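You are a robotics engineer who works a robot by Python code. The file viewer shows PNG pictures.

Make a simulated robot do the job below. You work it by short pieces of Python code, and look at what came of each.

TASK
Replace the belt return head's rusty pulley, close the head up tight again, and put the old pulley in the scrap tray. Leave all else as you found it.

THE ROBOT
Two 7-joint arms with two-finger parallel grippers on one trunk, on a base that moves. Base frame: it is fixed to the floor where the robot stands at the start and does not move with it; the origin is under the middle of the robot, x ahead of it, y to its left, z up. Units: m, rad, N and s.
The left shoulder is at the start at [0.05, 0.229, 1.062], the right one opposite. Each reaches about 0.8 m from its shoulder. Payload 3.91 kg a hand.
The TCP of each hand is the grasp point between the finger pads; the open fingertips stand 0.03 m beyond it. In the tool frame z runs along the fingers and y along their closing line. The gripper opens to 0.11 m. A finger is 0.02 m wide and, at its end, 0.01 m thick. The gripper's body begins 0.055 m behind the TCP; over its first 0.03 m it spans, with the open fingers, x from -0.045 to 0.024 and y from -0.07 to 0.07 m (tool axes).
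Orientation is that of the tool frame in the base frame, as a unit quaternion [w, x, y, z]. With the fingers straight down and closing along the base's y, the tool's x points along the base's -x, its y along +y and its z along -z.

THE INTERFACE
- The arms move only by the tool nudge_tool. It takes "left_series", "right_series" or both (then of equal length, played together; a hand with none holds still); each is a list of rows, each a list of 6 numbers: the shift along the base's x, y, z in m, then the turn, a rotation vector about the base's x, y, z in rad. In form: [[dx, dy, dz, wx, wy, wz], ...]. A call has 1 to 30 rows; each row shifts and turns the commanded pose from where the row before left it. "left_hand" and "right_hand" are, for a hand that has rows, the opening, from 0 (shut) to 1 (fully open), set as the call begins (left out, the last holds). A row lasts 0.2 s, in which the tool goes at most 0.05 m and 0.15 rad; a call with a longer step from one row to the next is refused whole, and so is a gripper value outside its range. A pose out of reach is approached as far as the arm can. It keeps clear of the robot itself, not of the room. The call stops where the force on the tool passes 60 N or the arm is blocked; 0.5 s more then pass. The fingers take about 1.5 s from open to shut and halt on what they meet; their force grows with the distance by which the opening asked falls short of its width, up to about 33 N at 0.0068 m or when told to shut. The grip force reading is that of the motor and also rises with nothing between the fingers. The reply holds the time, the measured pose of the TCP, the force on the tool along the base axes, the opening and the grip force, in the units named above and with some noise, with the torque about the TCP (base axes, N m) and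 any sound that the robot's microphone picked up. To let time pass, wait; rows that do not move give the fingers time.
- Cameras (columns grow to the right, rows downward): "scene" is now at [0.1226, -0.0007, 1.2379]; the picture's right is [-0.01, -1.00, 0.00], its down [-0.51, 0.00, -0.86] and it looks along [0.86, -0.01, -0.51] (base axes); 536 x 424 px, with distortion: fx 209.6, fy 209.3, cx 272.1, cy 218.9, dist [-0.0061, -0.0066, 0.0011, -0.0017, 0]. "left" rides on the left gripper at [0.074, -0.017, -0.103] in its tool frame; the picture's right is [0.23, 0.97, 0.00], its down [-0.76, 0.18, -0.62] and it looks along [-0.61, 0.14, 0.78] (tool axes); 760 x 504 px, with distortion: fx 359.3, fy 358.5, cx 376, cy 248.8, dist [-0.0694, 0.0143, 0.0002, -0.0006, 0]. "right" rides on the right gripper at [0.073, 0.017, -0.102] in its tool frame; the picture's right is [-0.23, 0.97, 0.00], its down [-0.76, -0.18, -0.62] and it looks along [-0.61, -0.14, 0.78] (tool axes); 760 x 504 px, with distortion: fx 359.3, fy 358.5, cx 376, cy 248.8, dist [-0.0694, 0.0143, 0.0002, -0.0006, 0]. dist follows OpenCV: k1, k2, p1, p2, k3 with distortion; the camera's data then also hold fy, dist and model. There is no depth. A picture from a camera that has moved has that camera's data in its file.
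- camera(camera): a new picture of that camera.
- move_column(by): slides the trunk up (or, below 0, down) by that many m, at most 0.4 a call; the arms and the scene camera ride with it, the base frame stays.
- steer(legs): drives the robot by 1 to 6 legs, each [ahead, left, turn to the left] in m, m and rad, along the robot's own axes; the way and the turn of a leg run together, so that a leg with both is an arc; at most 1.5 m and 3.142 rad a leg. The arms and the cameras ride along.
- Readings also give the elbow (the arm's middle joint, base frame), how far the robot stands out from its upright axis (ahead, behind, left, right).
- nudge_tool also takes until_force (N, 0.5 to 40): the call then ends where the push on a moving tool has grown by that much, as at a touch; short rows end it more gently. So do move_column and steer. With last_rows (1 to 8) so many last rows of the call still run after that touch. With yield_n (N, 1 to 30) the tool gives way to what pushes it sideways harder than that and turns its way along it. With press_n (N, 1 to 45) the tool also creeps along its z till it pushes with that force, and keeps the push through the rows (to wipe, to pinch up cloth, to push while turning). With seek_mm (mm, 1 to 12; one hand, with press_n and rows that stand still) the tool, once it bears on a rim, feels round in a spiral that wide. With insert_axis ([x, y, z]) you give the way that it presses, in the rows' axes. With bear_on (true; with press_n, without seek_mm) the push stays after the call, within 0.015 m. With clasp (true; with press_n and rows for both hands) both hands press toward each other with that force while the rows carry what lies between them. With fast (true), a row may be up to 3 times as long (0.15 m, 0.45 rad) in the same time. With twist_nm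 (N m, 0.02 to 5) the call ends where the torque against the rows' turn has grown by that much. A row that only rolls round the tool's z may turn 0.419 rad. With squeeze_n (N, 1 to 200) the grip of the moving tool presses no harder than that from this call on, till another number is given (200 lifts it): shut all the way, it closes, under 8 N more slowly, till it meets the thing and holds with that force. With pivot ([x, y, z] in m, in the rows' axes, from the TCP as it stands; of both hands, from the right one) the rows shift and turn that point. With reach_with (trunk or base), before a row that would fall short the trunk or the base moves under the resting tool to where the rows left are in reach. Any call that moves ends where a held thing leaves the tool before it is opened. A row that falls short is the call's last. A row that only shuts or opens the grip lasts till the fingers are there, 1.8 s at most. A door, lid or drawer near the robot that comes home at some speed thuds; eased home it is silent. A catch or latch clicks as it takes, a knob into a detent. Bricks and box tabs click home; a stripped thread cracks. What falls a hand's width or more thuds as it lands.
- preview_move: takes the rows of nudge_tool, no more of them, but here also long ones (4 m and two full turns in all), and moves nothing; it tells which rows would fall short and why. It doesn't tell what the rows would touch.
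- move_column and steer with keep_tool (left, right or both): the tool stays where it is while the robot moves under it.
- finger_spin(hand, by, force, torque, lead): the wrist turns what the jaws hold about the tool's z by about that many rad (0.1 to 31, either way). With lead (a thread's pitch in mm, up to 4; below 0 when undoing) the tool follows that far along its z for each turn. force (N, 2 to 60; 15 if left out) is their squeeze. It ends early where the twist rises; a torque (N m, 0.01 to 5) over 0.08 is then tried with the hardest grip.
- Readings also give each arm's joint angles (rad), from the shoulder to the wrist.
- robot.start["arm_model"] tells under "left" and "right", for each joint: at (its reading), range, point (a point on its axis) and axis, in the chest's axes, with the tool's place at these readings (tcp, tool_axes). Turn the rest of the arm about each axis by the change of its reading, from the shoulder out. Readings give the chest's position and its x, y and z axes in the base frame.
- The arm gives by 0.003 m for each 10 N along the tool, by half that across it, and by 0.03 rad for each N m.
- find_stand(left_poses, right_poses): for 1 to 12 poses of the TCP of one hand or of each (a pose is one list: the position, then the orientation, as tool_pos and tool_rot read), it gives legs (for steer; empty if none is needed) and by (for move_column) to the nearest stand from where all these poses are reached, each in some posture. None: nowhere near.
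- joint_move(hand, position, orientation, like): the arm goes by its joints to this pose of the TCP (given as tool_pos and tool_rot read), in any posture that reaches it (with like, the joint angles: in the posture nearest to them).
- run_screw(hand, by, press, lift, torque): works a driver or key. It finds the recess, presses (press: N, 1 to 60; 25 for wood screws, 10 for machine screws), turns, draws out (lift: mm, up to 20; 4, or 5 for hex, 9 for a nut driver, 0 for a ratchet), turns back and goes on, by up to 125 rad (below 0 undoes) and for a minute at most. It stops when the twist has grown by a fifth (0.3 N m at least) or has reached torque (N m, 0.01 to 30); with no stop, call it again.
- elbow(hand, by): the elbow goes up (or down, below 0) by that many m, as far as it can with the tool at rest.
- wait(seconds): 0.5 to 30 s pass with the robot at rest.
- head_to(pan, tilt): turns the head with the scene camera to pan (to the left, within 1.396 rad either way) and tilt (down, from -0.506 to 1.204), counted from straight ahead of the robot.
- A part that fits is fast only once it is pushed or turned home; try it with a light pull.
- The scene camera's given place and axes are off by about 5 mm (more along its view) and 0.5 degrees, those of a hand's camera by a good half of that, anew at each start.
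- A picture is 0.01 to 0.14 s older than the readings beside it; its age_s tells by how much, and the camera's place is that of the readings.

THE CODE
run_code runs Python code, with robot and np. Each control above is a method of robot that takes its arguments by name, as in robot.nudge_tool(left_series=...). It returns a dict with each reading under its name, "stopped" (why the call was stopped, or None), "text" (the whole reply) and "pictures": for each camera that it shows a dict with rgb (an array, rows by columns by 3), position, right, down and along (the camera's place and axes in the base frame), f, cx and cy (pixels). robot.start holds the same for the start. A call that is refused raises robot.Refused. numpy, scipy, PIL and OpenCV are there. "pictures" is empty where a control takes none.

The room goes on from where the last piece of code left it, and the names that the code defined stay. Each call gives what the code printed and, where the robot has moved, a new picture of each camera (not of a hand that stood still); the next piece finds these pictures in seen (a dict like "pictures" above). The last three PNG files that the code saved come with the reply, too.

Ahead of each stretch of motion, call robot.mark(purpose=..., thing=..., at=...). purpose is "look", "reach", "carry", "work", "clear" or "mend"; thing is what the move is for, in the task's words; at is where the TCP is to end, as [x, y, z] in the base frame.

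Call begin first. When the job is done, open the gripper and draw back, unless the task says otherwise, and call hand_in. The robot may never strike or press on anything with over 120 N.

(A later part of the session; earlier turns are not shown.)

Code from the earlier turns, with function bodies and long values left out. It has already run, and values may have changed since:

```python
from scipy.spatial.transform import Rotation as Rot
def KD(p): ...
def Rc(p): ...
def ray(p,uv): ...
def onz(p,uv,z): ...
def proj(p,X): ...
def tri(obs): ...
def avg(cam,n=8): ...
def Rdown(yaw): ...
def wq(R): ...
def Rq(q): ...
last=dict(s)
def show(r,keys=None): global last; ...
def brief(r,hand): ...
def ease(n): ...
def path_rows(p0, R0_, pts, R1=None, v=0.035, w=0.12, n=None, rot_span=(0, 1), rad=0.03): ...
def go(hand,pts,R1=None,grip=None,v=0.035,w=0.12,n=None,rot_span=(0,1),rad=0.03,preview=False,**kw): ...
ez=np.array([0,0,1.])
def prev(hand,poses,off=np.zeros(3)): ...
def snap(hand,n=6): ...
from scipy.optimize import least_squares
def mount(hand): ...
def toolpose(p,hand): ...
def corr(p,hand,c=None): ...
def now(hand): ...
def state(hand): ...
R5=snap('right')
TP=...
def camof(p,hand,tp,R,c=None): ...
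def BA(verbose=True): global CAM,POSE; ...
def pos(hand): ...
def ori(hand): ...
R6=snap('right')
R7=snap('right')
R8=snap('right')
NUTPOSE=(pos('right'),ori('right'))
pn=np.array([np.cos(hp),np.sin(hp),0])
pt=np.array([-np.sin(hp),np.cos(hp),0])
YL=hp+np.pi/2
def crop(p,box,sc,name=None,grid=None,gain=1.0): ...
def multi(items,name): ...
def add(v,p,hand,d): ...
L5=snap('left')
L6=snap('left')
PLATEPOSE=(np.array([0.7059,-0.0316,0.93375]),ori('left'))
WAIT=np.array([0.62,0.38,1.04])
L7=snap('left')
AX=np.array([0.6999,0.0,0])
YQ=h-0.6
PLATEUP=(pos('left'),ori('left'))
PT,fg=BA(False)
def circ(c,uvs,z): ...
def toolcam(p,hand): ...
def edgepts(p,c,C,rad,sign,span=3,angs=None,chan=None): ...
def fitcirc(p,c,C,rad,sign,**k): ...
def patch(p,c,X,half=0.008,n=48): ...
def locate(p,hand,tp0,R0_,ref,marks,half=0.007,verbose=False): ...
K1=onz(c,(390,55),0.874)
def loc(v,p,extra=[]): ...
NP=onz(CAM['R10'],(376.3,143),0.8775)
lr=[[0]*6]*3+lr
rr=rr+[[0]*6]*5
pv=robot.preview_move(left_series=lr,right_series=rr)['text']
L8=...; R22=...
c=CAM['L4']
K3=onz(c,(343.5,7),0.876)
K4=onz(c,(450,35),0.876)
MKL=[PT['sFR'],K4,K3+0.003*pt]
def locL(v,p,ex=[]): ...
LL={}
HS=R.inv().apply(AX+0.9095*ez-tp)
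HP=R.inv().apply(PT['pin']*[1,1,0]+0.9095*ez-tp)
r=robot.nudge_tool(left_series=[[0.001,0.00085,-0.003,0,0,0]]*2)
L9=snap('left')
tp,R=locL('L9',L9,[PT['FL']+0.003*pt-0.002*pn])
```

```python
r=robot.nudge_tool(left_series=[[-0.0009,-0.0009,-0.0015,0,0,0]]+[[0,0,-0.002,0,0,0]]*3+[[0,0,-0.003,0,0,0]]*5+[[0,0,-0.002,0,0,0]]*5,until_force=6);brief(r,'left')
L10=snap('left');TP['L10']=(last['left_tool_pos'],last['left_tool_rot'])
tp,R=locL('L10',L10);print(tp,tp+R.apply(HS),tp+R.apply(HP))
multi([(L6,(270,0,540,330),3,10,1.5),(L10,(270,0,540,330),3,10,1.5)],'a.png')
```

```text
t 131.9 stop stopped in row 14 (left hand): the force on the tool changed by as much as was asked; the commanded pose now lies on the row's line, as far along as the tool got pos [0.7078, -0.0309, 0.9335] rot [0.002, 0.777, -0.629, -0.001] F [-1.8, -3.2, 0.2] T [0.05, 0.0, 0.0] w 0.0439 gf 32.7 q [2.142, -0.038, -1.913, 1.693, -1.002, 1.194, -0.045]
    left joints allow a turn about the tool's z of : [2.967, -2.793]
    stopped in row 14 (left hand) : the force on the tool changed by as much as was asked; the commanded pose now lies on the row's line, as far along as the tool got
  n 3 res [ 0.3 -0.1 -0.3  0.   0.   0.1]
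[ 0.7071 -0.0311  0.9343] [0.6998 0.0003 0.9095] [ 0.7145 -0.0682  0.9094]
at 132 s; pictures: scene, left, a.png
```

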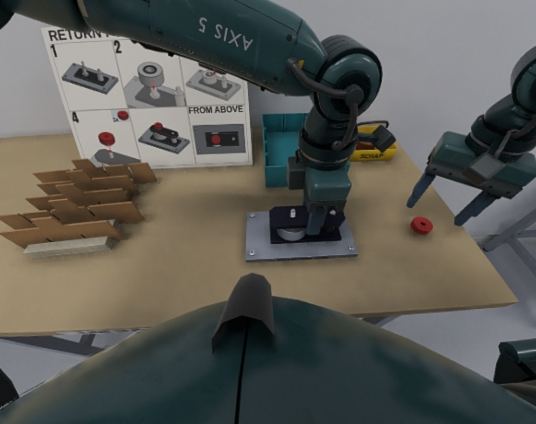

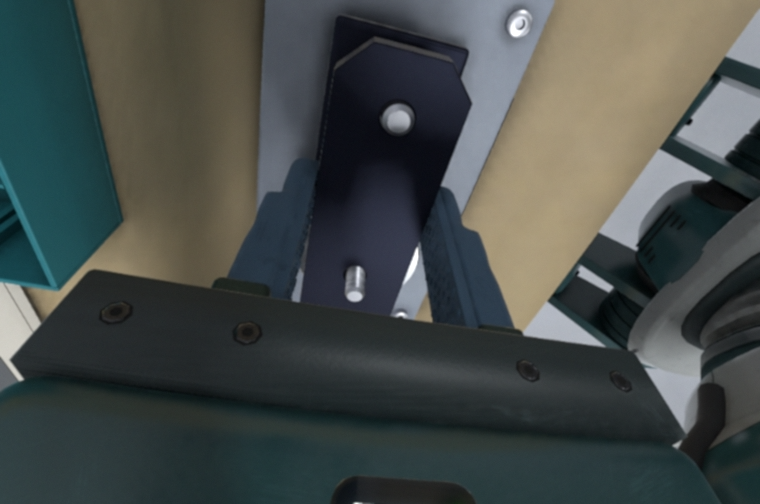

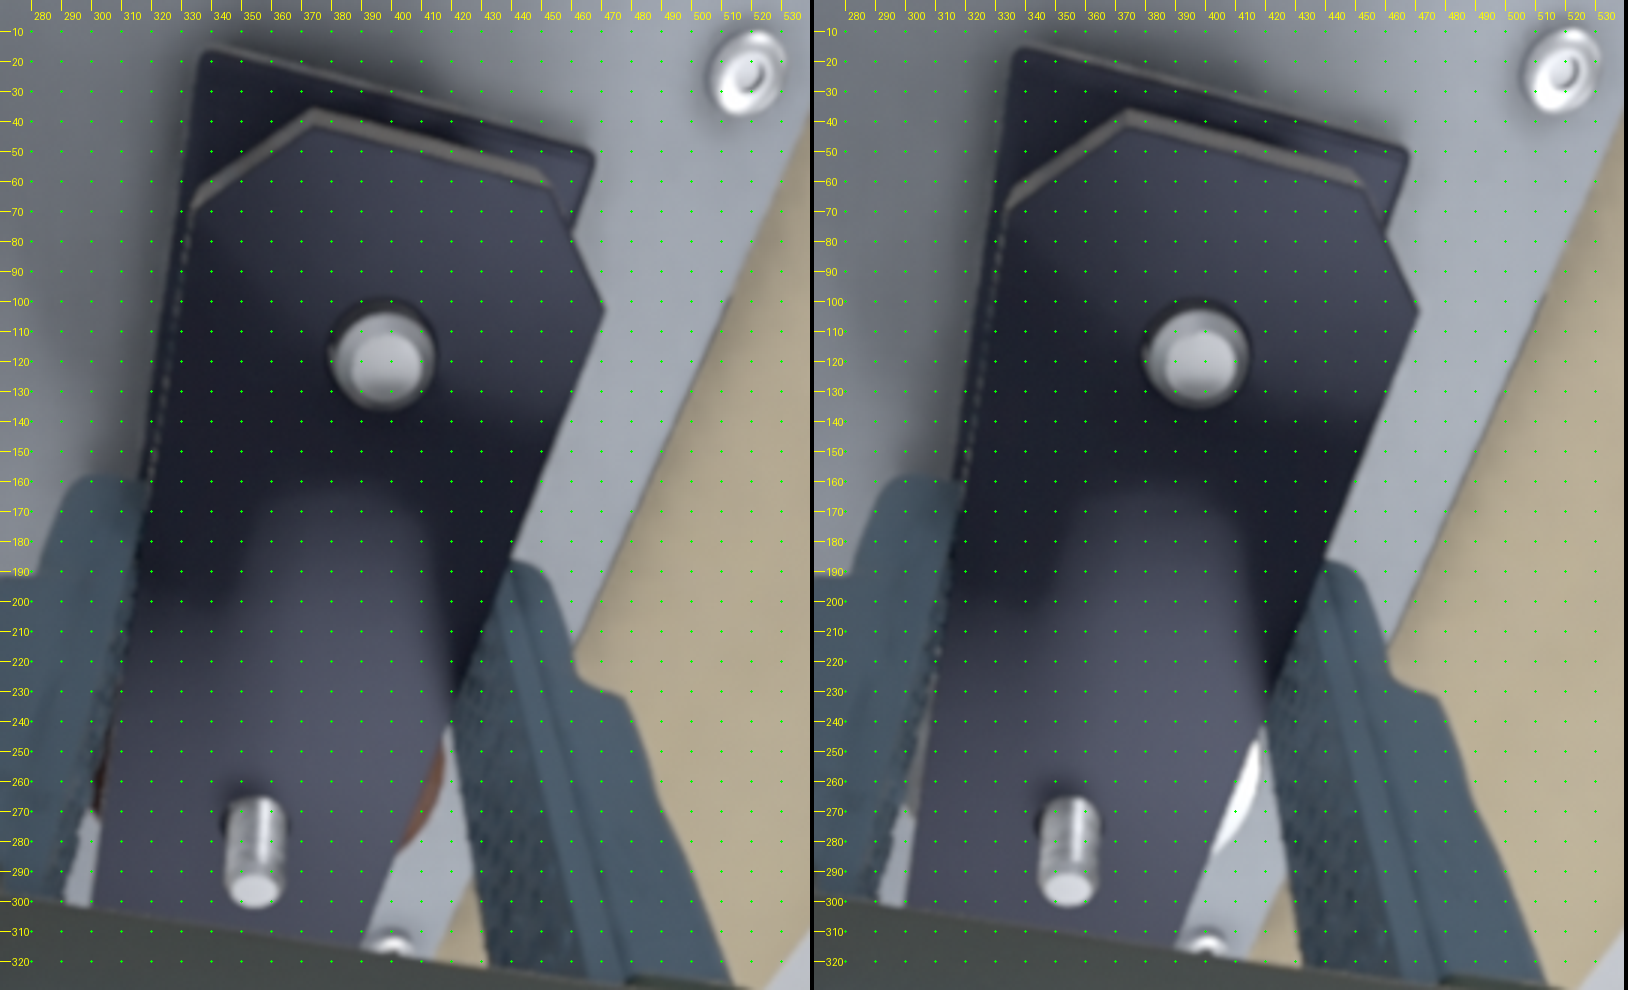

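```python
c=camof(R22,'right',np.array(TP['R22'][0]),Rq(TP['R22'][1]))
angs=YQ+np.linspace(-1.6,1.6,50)
C,rad=fitcirc(R22,c,onz(c,(373.5,166),0.8775),0.0175,-1,angs=angs,chan=[1,-1,0]);print(C,rad,onz(c,(373.5,166),0.8775))
tg=np.array([0.7521,-0.2495,0.8925])
robot.mark(purpose='clear',thing='top plate of the belt return head',at=list(WAIT))
r=robot.nudge_tool(left_series=[[0]*6],left_hand=0.62);brief(r,'left')
lr=path_rows(pos('left'),ori('left'),[pos('left')+0.075*ez,pos('left')+0.11*ez+0.2*pt,np.array([0.625,0.345,1.06])],n=16,rad=0.04)
rr=path_rows(pos('right'),ori('right'),[tg],n=7);rr=[[0]*6]*9+rr
robot.mark(purpose='reach',thing='red thumb nut',at=list(tg))
r=robot.nudge_tool(left_series=lr,right_series=rr,right_hand=0.45);brief(r,'left');brief(r,'right')
R23=snap('right');TP['R23']=(last['right_tool_pos'],last['right_tool_rot'])
multi([(R8,(300,140,450,270),5,10,1.5),(R23,(300,140,450,270),5,10,1.5)],'a.png')
```

```text
[ 0.7522 -0.2496  0.8775] 0.01777000479245041 [ 0.7521 -0.2496  0.8775]
t 132.7 stop None pos [0.7074, -0.0296, 0.934] rot [0.002, 0.777, -0.629, -0.001] F [-0.1, 0.2, 0.5] T [-0.01, 0.02, -0.05] w 0.0683 gf 0.1 q [2.14, -0.037, -1.915, 1.693, -1.004, 1.196, -0.049]
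    left_mean force : [-0.56, -0.76, -0.28]
    right_mean force : [-0.07, 0.04, 0.12]
    left joints allow a turn about the tool's z of : [2.967, -2.793]
t 136.4 stop None pos [0.6236, 0.3445, 1.0585] rot [0.003, 0.777, -0.629, 0.0] F [-0.3, -0.3, -0.4] T [0.02, 0.02, -0.01] w 0.0683 gf 0.1 q [2.429, 1.185, -1.904, 2.046, -1.072, 1.841, -0.689]
    left joints allow a turn about the tool's z of : [2.269, -3.84]
    right joints allow a turn about the tool's z of : [4.538, -1.222]
t 136.4 stop None pos [0.752, -0.2517, 0.8919] rot [0.002, 0.196, 0.981, 0.0] F [-0.7, 0.1, -0.2] T [0.01, 0.02, 0.01] w 0.0493 gf 0.1 q [1.573, 1.353, -1.503, 2.234, -1.531, 1.625, -1.66]
    left joints allow a turn about the tool's z of : [2.269, -3.84]
    right joints allow a turn about the tool's z of : [4.538, -1.222]
at 136 s; pictures: scene, right, left, a.png
```

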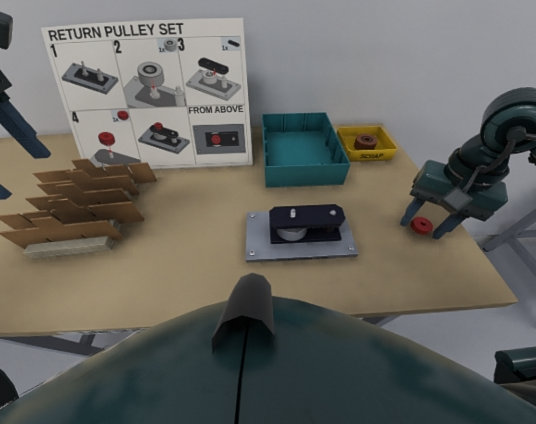

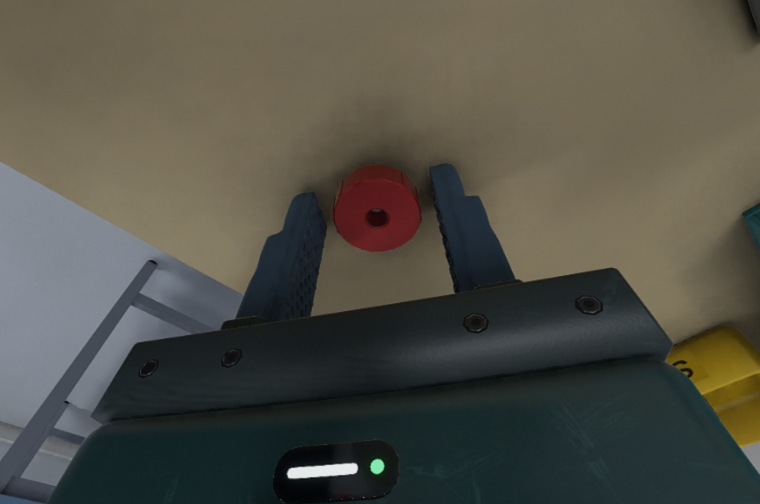

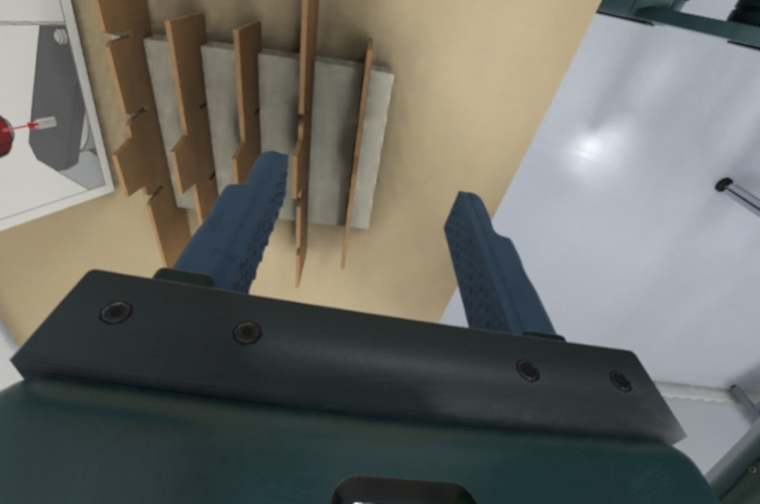

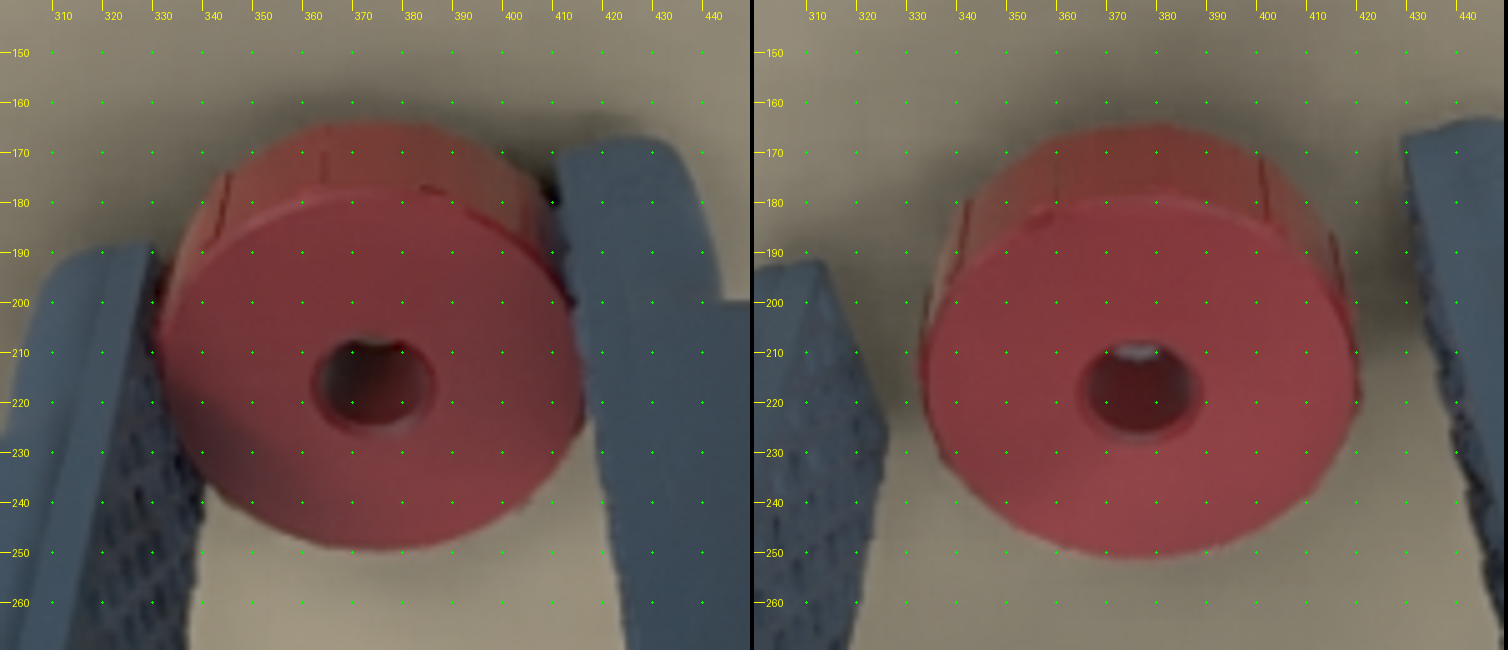

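```python
r=robot.nudge_tool(right_series=[[0]*6],right_hand=0.0);brief(r,'right')
robot.mark(purpose='carry',thing='red thumb nut',at=list(AX+0.962*ez))
if 0.031<last['right_grip_width']<0.038:
    r=go('right',[pos('right')+0.10*ez,AX+0.999*ez,AX+0.977*ez],Rdown(YQ),v=0.03,rad=0.04)
    R24=snap('right');TP['R24']=(last['right_tool_pos'],last['right_tool_rot'])
    tp,R=loc('R24',R24);print(tp,R.apply([0,0,1]))
    for nm,p in (('R5',R5),('R7',R7),('R8',R8),('R23',R23),('R24',R24)):
        c=toolcam(p,'right');print(nm,fitcirc(p,c,onz(c,(375,217),0.0152),0.0175,-1,angs=np.pi+np.linspace(-1.4,1.4,60),chan=[1,-1,0]))
    crop(R24,(190,30,560,300),4,'a.png',10,gain=1.5)
```

```text
t 137.1 stop None pos [0.7521, -0.2517, 0.8919] rot [0.002, 0.196, 0.981, 0.0] F [0.2, 0.4, 0.2] T [0.01, 0.0, 0.02] w 0.0337 gf 33.2 q [1.573, 1.353, -1.503, 2.232, -1.531, 1.625, -1.662]
    left_mean force : [0.25, 0.02, 0.19]
    right_mean force : [0.04, 0.04, 0.08]
    right joints allow a turn about the tool's z of : [4.538, -1.222]
t 140.5 stop None pos [0.6996, 0.0034, 0.9775] rot [0.002, 0.196, 0.981, 0.0] F [1.0, -0.5, 0.0] T [-0.03, 0.0, -0.02] w 0.0337 gf 33.1 q [1.796, 0.456, -1.449, 2.018, -1.295, 1.681, -0.953]
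    right joints allow a turn about the tool's z of : [4.887, -2.094]
  n 6 res [ 0.1 -0.1  0.1 -0.  -0.   0.   0.2  0.   0.1 -0.1 -0.9  0.3]
[0.7001 0.0027 0.9771] [ 0.005  -0.0001 -1.    ]
R5 (array([-0.0007,  0.001 ,  0.0152]), np.float64(0.017363432146081836))
R7 (array([0.0001, 0.0002, 0.0152]), np.float64(0.017300087737184094))
R8 (array([0.    , 0.0001, 0.0152]), np.float64(0.017198311590969788))
R23 (array([-0.0005,  0.0007,  0.0152]), np.float64(0.01770591024809682))
R24 (array([-0.0007, -0.0004,  0.0152]), np.float64(0.017538938882018202))
at 141 s; pictures: scene, right, a.png
```

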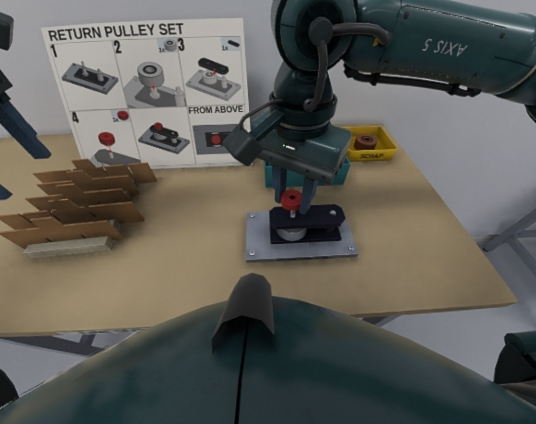

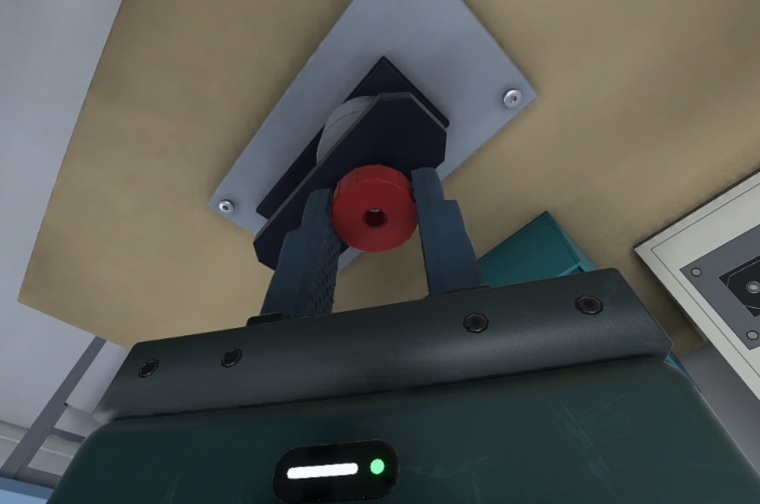

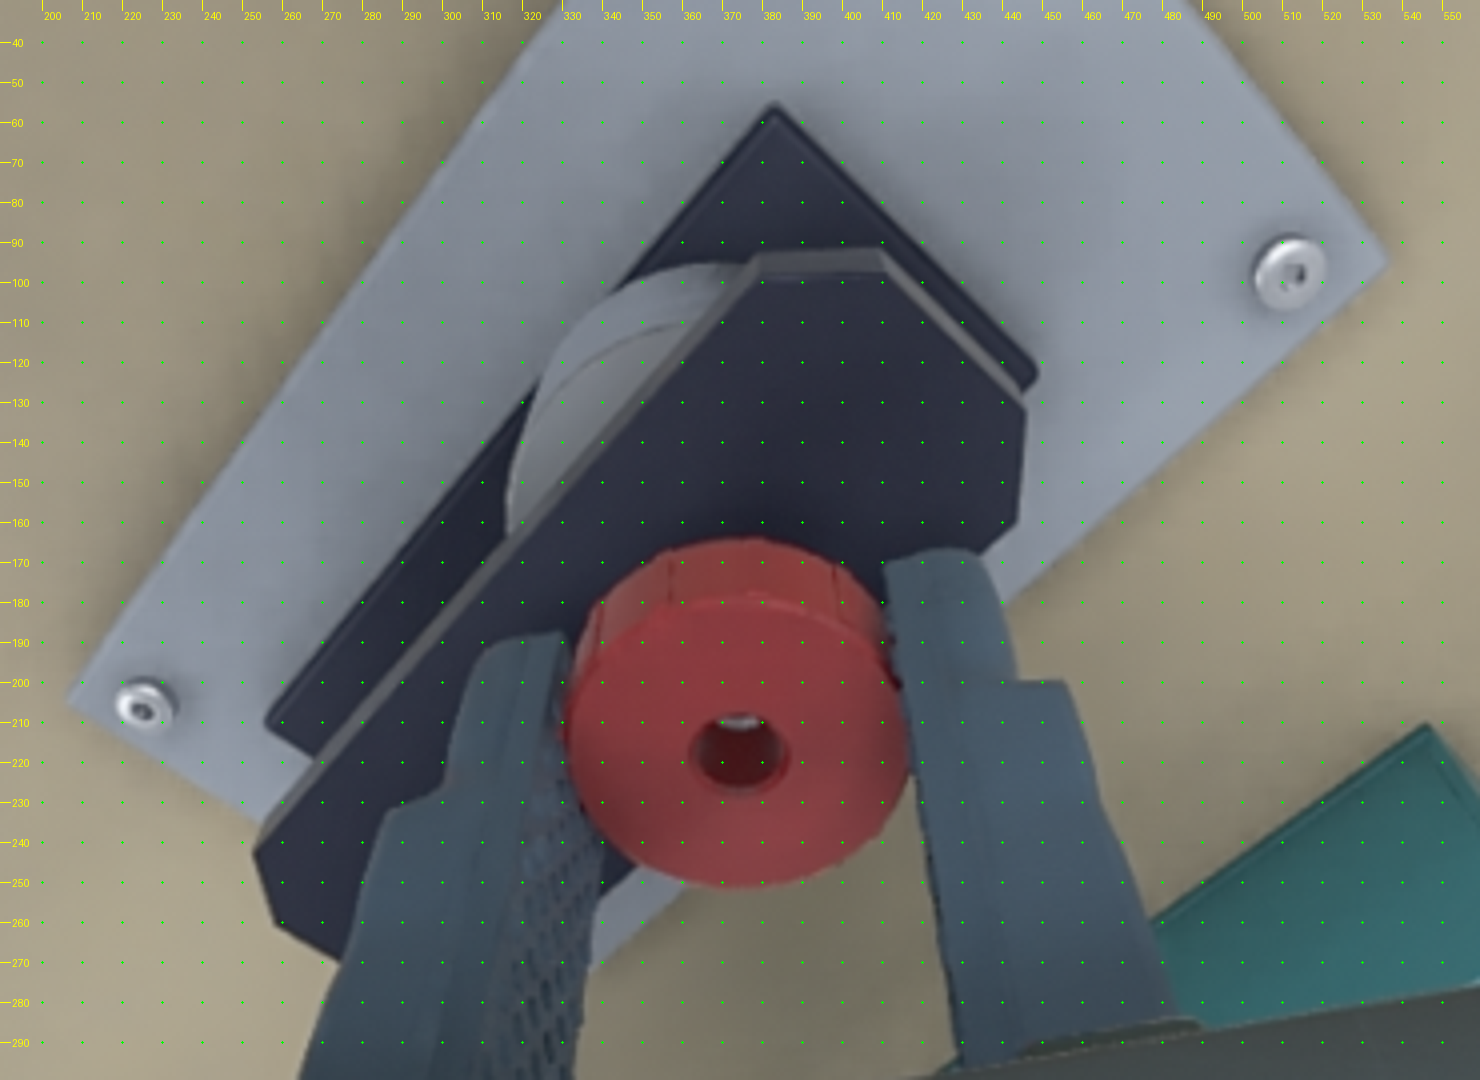

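```python
r=robot.nudge_tool(right_series=[[-0.0002,-0.001,-0.003,0,0.001,0]]*2,until_force=4);brief(r,'right')
R25=snap('right');TP['R25']=(last['right_tool_pos'],last['right_tool_rot'])
MK=[PT['sBL'],PT['BL'],PT['sFR'],PT['FR'],K1]
tp,R=loc('R25',R25);print(tp,R.apply([0,0,1]),'nut bottom',tp+R.apply([-0.0002,0,0.0345]))
```

```text
t 141.3 stop None pos [0.6998, -0.0013, 0.9717] rot [-0.002, 0.196, 0.981, -0.001] F [0.0, 0.2, -0.1] T [0.03, 0.01, 0.03] w 0.0337 gf 33.1 q [1.782, 0.469, -1.456, 2.03, -1.302, 1.674, -0.955]
    right joints allow a turn about the tool's z of : [4.712, -2.094]
  n 5 res [-0.1 -0.  -0.  -0.1  0.   0.  -0.   0.   0.1  0. ]
[ 0.6996 -0.0009  0.9709] [-0.0048 -0.0018 -1.    ] nut bottom [ 0.6997 -0.001   0.9364]
at 141 s; pictures: scene, right
```

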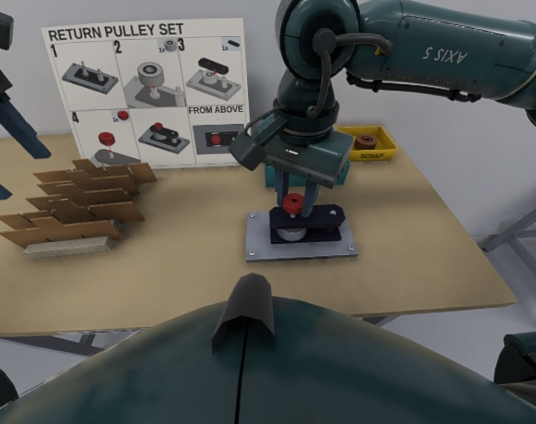

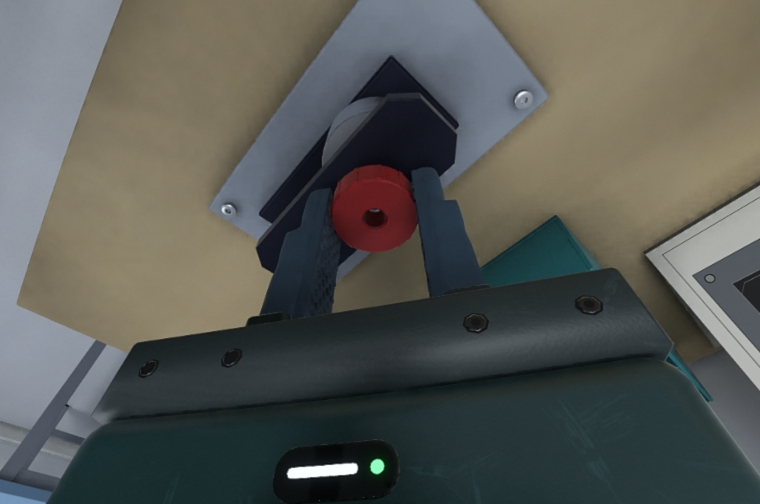

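```python
r=robot.nudge_tool(right_series=[[0.0001,0.0005,-0.0015,0,0,0]]+[[0,0,-0.0015,0,0,0]]*11,until_force=5);brief(r,'right')
R26=snap('right');TP['R26']=(last['right_tool_pos'],last['right_tool_rot'])
tp,R=loc('R26',R26);print(tp,R.apply([0,0,1]),'nut bottom',tp+R.apply([-0.0002,0,0.0345]))
crop(R26,(290,130,460,280),6,'a.png',10,gain=1.6)
```

```text
t 144.2 stop stopped in row 12 (right hand): the force on the tool changed by as much as was asked; the commanded pose now lies on the row's line, as far along as the tool got pos [0.7005, 0.0008, 0.957] rot [-0.001, 0.196, 0.981, 0.0] F [3.6, 1.4, 0.1] T [-0.01, -0.07, 0.0] w 0.0337 gf 33.3 q [1.758, 0.471, -1.475, 2.042, -1.337, 1.655, -0.953]
    right joints allow a turn about the tool's z of : [4.712, -2.094]
    stopped in row 12 (right hand) : the force on the tool changed by as much as was asked; the commanded pose now lies on the row's line, as far along as the tool got
  n 5 res [-0.1  0.1  0.  -0.1 -0.2  0.   0.2  0.1  0.1 -0.1]
[ 0.7011 -0.0007  0.9571] [-0.0017 -0.0015 -1.    ] nut bottom [ 0.7012 -0.0008  0.9226]
at 144 s; pictures: scene, right, a.png
```

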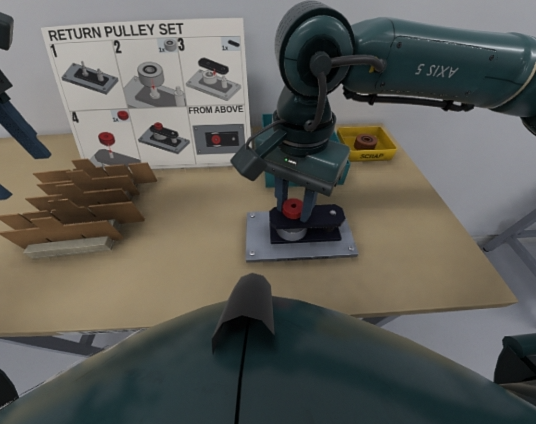

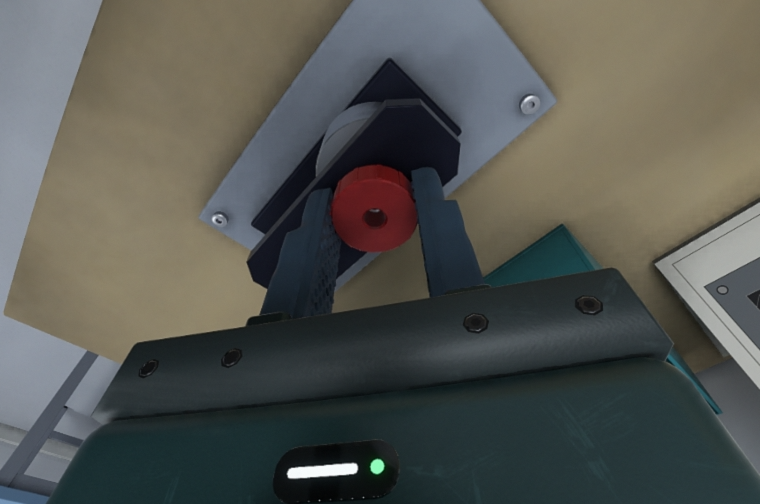

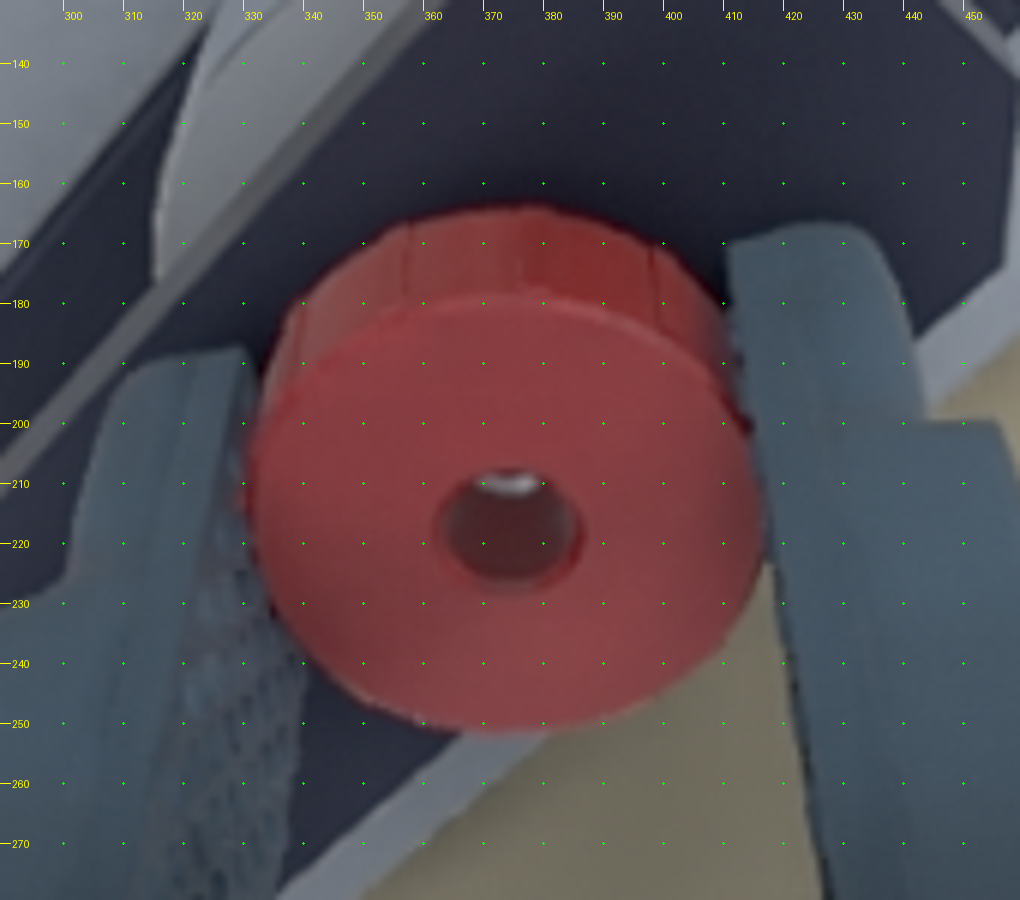

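```python
robot.mark(purpose='work',thing='red thumb nut (screw down tight)',at=list(AX+0.9535*ez))
r=robot.finger_spin(hand='right',by=9.4,force=15,lead=1.25);brief(r,'right')
R27=snap('right');TP['R27']=(last['right_tool_pos'],last['right_tool_rot'])
crop(R27,(190,0,590,320),3.5,'a.png',10,gain=1.6)
```

```text
t 164.7 stop None pos [0.6992, -0.0002, 0.9547] rot [-0.005, 0.983, -0.181, -0.005] F [0.4, 0.3, -0.3] T [0.0, 0.0, -0.02] w 0.0522 gf 0.1 q [2.124, 0.447, -1.861, 2.046, -1.126, 1.316, 2.042]
    left_mean force : [-0.21, 0.03, -0.02]
    right_mean force : [-0.02, -0.11, -0.01]
    fingers rolled : 9.407
    strokes : 4
at 165 s; pictures: scene, right, a.png
```

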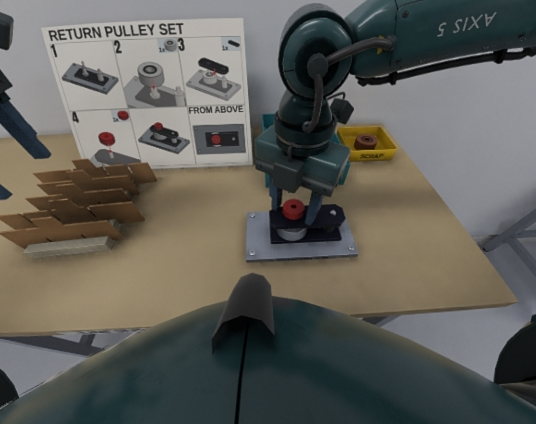

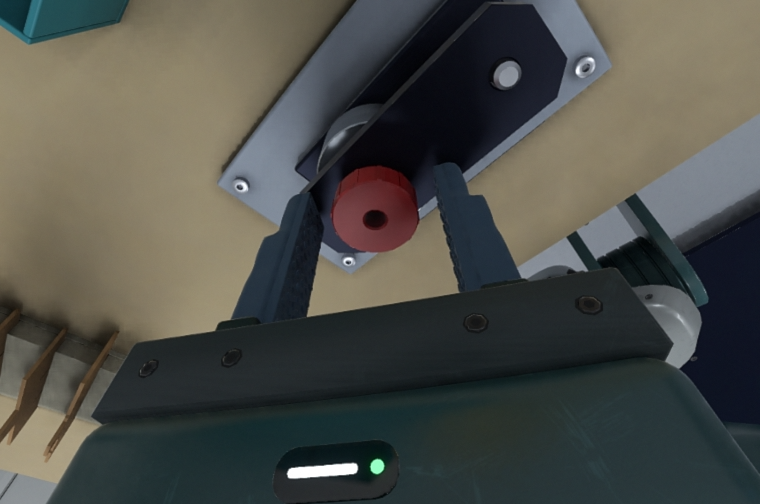

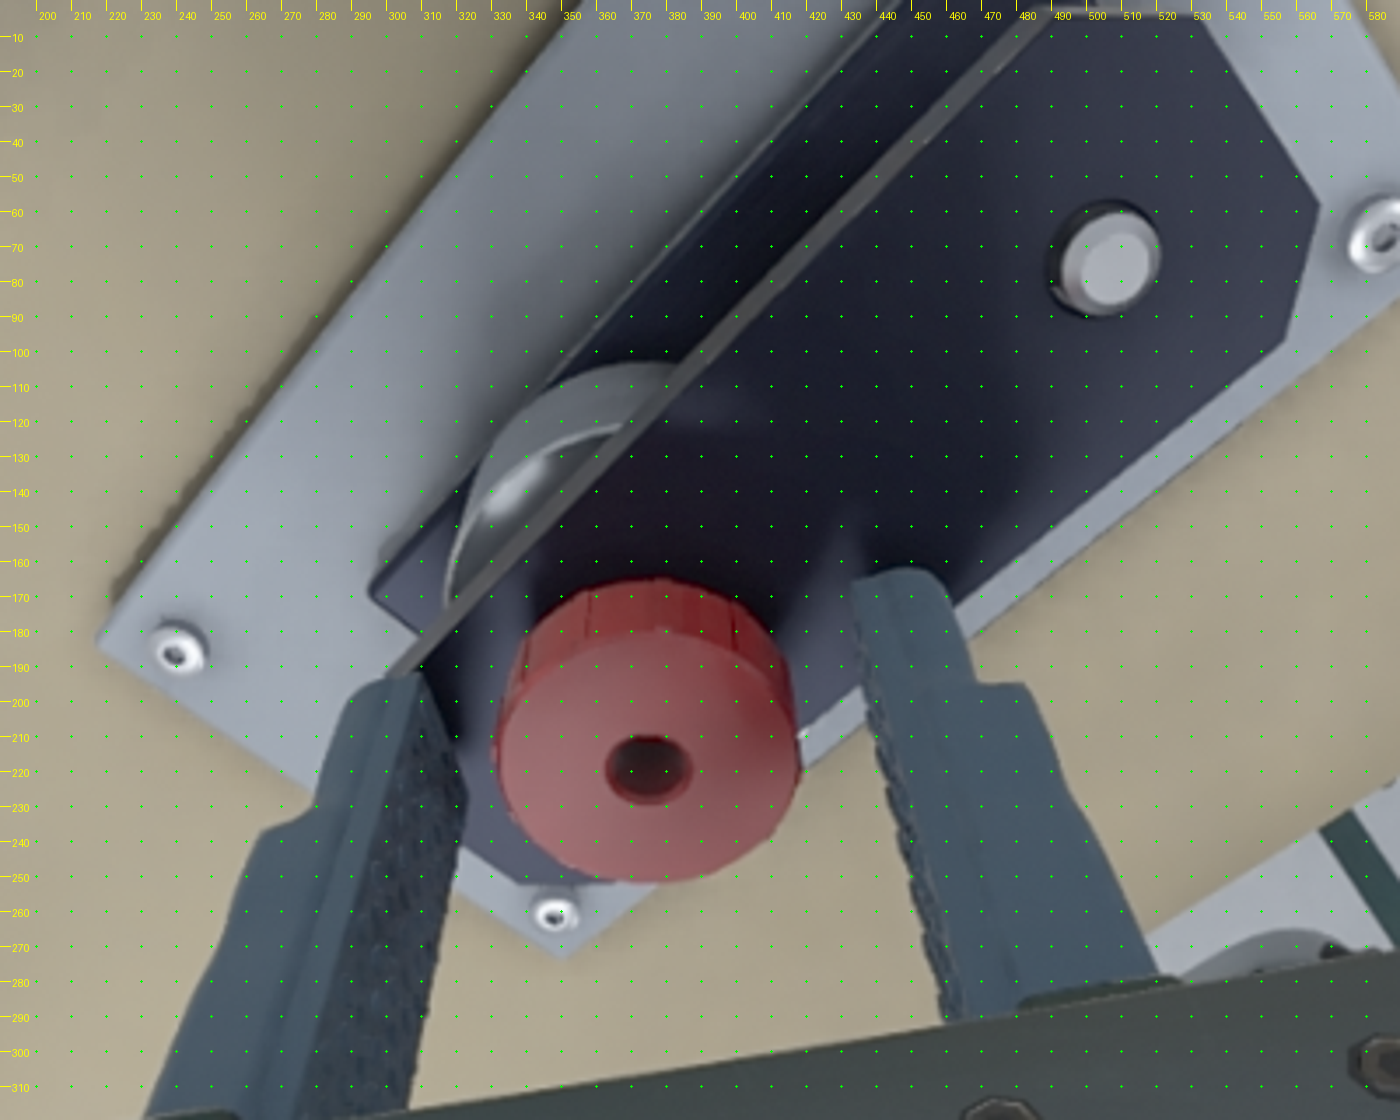

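```python
def pnp(v,p,d,hand='right'):
    tp0,R0_=np.array(TP[v][0]),Rq(TP[v][1])
    def res(x):
        cc=camof(p,hand,tp0+x[:3],Rot.from_rotvec(x[3:])*R0_)
        return np.r_[np.ravel([proj(cc,PT[k])[0]-uv for k,uv in d.items()])/0.35,x[:3]/0.0007,x[3:]/0.002]
    o=least_squares(res,np.zeros(6),x_scale=0.001,loss='soft_l1',f_scale=2);print(np.round(res(o.x)[:-6]*.35,1))
    return tp0+o.x[:3],Rot.from_rotvec(o.x[3:])*R0_
def axz(c,uv):
    zs=np.arange(0.93,0.95,0.0001);U=proj(c,np.c_[np.full(len(zs),0.6998),np.full(len(zs),-0.0001),zs]);e=np.linalg.norm(U-uv,axis=1);return zs[e.argmin()],e.min()
tp,R=pnp('R27',R27,{'sBL':(240.3,186.3),'BL':(216,183),'sFL':(348.4,261.2),'FL':(350,273.8),'pin':(507.7,76.3),'sFR':(585.5,67)})
print(tp,R.apply([0,0,1]),axz(camof(R27,'right',tp,R),(375,219.5)),axz(CAM['R5'],(377.4,217.2)))
multi([(R5,(350,195,400,240),8,10,2),(R6,(350,195,400,240),8,10,2),(R26,(350,195,400,240),8,10,2),(R27,(350,195,400,240),8,10,2.5)],'a.png')
```

```text
[-0.5  0.   0.4  0.2 -0.1  0.1 -0.1  0.   0.1 -0.4 -0.   0.3]
[ 0.6997 -0.      0.9559] [-0.0095  0.0141 -0.9999] (np.float64(0.9428999999999986), np.float64(0.0708645198695751)) (np.float64(0.939299999999999), np.float64(0.2528954075656139))
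at 165 s; pictures: a.png
```

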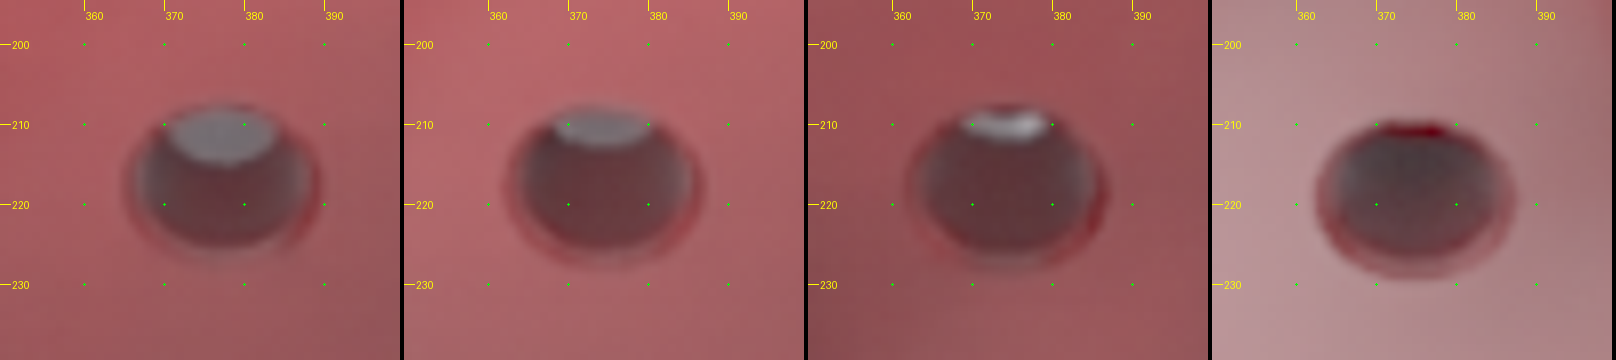

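```python
tp,R=loc('R26',R26);print('before',axz(camof(R26,'right',tp,R),(374.3,218)))
r=robot.finger_spin(hand='right',by=12.5,force=15,lead=1.25);brief(r,'right')
R28=snap('right');TP['R28']=(last['right_tool_pos'],last['right_tool_rot'])
print(axz(camof(R28,'right',pos('right'),ori('right')),(375,219.5)))
crop(R28,(160,0,620,320),3.3,'a.png',10,gain=1.6)
```

```text
n 5 res [-0.1  0.1  0.  -0.1 -0.2  0.   0.2  0.1  0.1 -0.1]
before (np.float64(0.9445999999999984), np.float64(0.2821135124836152))
t 198.7 stop None pos [0.6987, -0.0005, 0.9529] rot [-0.008, 0.989, -0.145, -0.009] F [-1.3, -1.0, 0.3] T [0.04, -0.01, 0.01] w 0.052 gf 0.0 q [2.086, 0.463, -1.827, 2.051, -1.15, 1.335, 1.981]
    left_mean force : [-0.03, 0.17, 0.12]
    right_mean force : [0.21, -0.25, 0.49]
    fingers rolled : 12.497
    strokes : 5
(np.float64(0.9408999999999988), np.float64(2.2454271233223317))
at 199 s; pictures: scene, right, a.png
```

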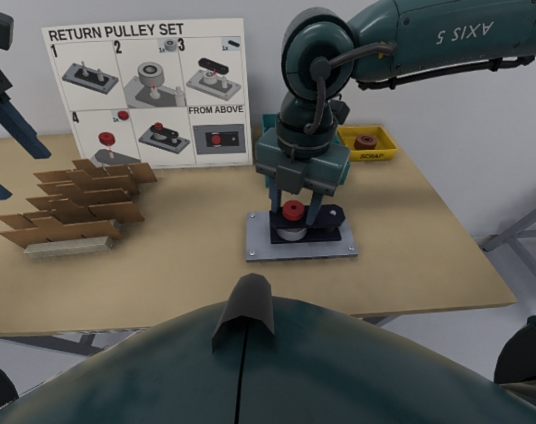

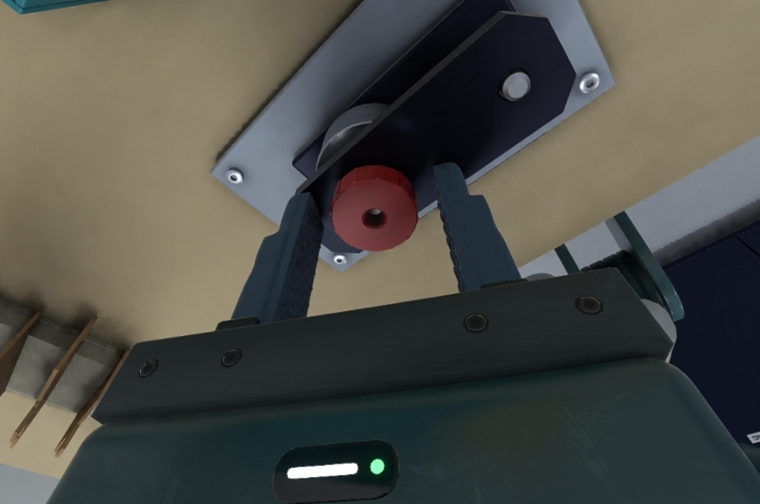

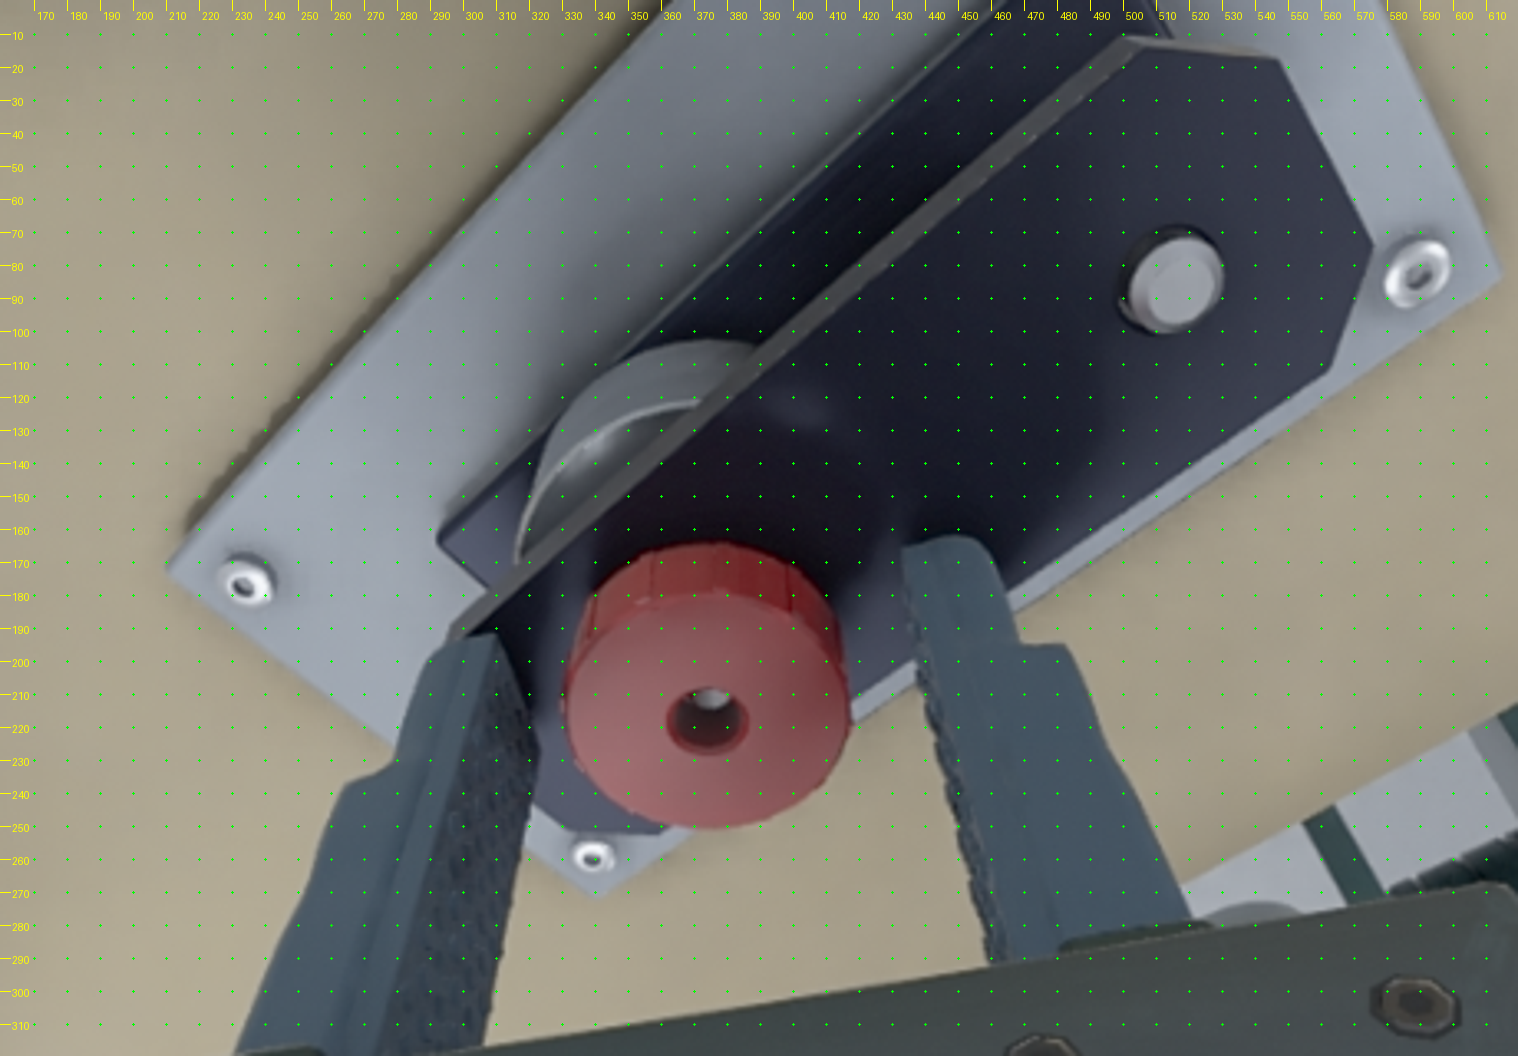

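```python
tp,R=pnp('R28',R28,{'sBL':(234,176.7),'BL':(209.7,172.3),'sFL':(339.4,259.5),'FL':(340.3,272),'pin':(515.8,87.3),'sFR':(589.5,82.8),'FR':(615.8,82.5)})
za=R.apply([0,0,1]);print(tp,za,axz(camof(R28,'right',tp,R),(374,218)))
w=np.cross(za,-ez)*0.75
r=robot.nudge_tool(right_series=[[0,0,0,*map(float,w)]],pivot=[0,0,-0.02]);brief(r,'right')
r=robot.finger_spin(hand='right',by=12.5,force=15,torque=0.8,lead=1.25);brief(r,'right');print(r['text'][:400]);print(r['text'][-300:])
R29=snap('right');TP['R29']=(last['right_tool_pos'],last['right_tool_rot'])
crop(R29,(160,0,620,320),3.3,'a.png',10,gain=1.6)
multi([(R5,(350,195,400,240),8,10,2),(R28,(350,195,400,240),8,10,2),(R29,(350,195,400,240),8,10,2)],'b.png')
```

```text
[-0.1  0.4  0.  -0.1  0.  -0.  -0.3 -0.1  0.5 -0.3  0.   0.1 -0.3  0.2]
[ 0.6992 -0.0006  0.9538] [-0.0153  0.0254 -0.9996] (np.float64(0.9401999999999989), np.float64(0.6852997041057843))
t 199.1 stop None pos [0.6991, 0.001, 0.954] rot [-0.003, 0.989, -0.145, -0.005] F [0.0, 0.4, -1.0] T [0.03, -0.01, 0.01] w 0.052 gf 0.2 q [2.091, 0.449, -1.831, 2.047, -1.154, 1.342, 1.988]
    right joints allow a turn about the tool's z of : [1.745, -5.061]
t 224.4 stop it turns too hard, or the strokes slip, at about 0.58 N m pos [0.6997, 0.0011, 0.9534] rot [-0.001, 0.882, 0.472, -0.001] F [-0.1, 0.1, 0.4] T [-0.01, 0.01, -0.01] w 0.0528 gf 0.0 q [2.065, 0.45, -1.808, 2.049, -1.175, 1.367, 0.73]
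    left_mean force : [0.18, -0.32, 0.1]
    right_mean force : [-0.23, 0.07, -0.06]
    fingers rolled : 4.747
    strokes : 4
time: 224.4
left_tool_pos: [0.6235, 0.3446, 1.0582]
left_tool_rot: [0.002, 0.777, -0.629, -0.001]
left_ft_force: [-0.1, 0.9, 0.0]
left_mean force: [0.18, -0.32, 0.1]
left_ft_torque: [-0.01, 0.0, -0.01]
left_grip_width: 0.0683
left_grip_force: 0.1
left_joint angles: [2.428, 1.185, -1.906, 2.047, -1.072, 1.841, -0.688]
left_elbow: [0.3892, 0.5097, 1.1604]
right_tool_pos: [0.6997, 0.0011, 0.9534]
rig
1, 0.205]
stands out: [0.434, 0.295, 0.576, 0.407]
chest position: [0.3531, -0.0185, 1.063]
chest axes: [[0.9787, 0.2051, 0.0], [-0.2051, 0.9787, 0.0], [0.0, 0.0, 1.0]]
head pan, tilt: [-0.051, 0.899]
fingers rolled: 4.747
strokes: 4
stopped: it turns too hard, or the strokes slip, at about 0.58 N m
at 224 s; pictures: scene, right, a.png, b.png
```

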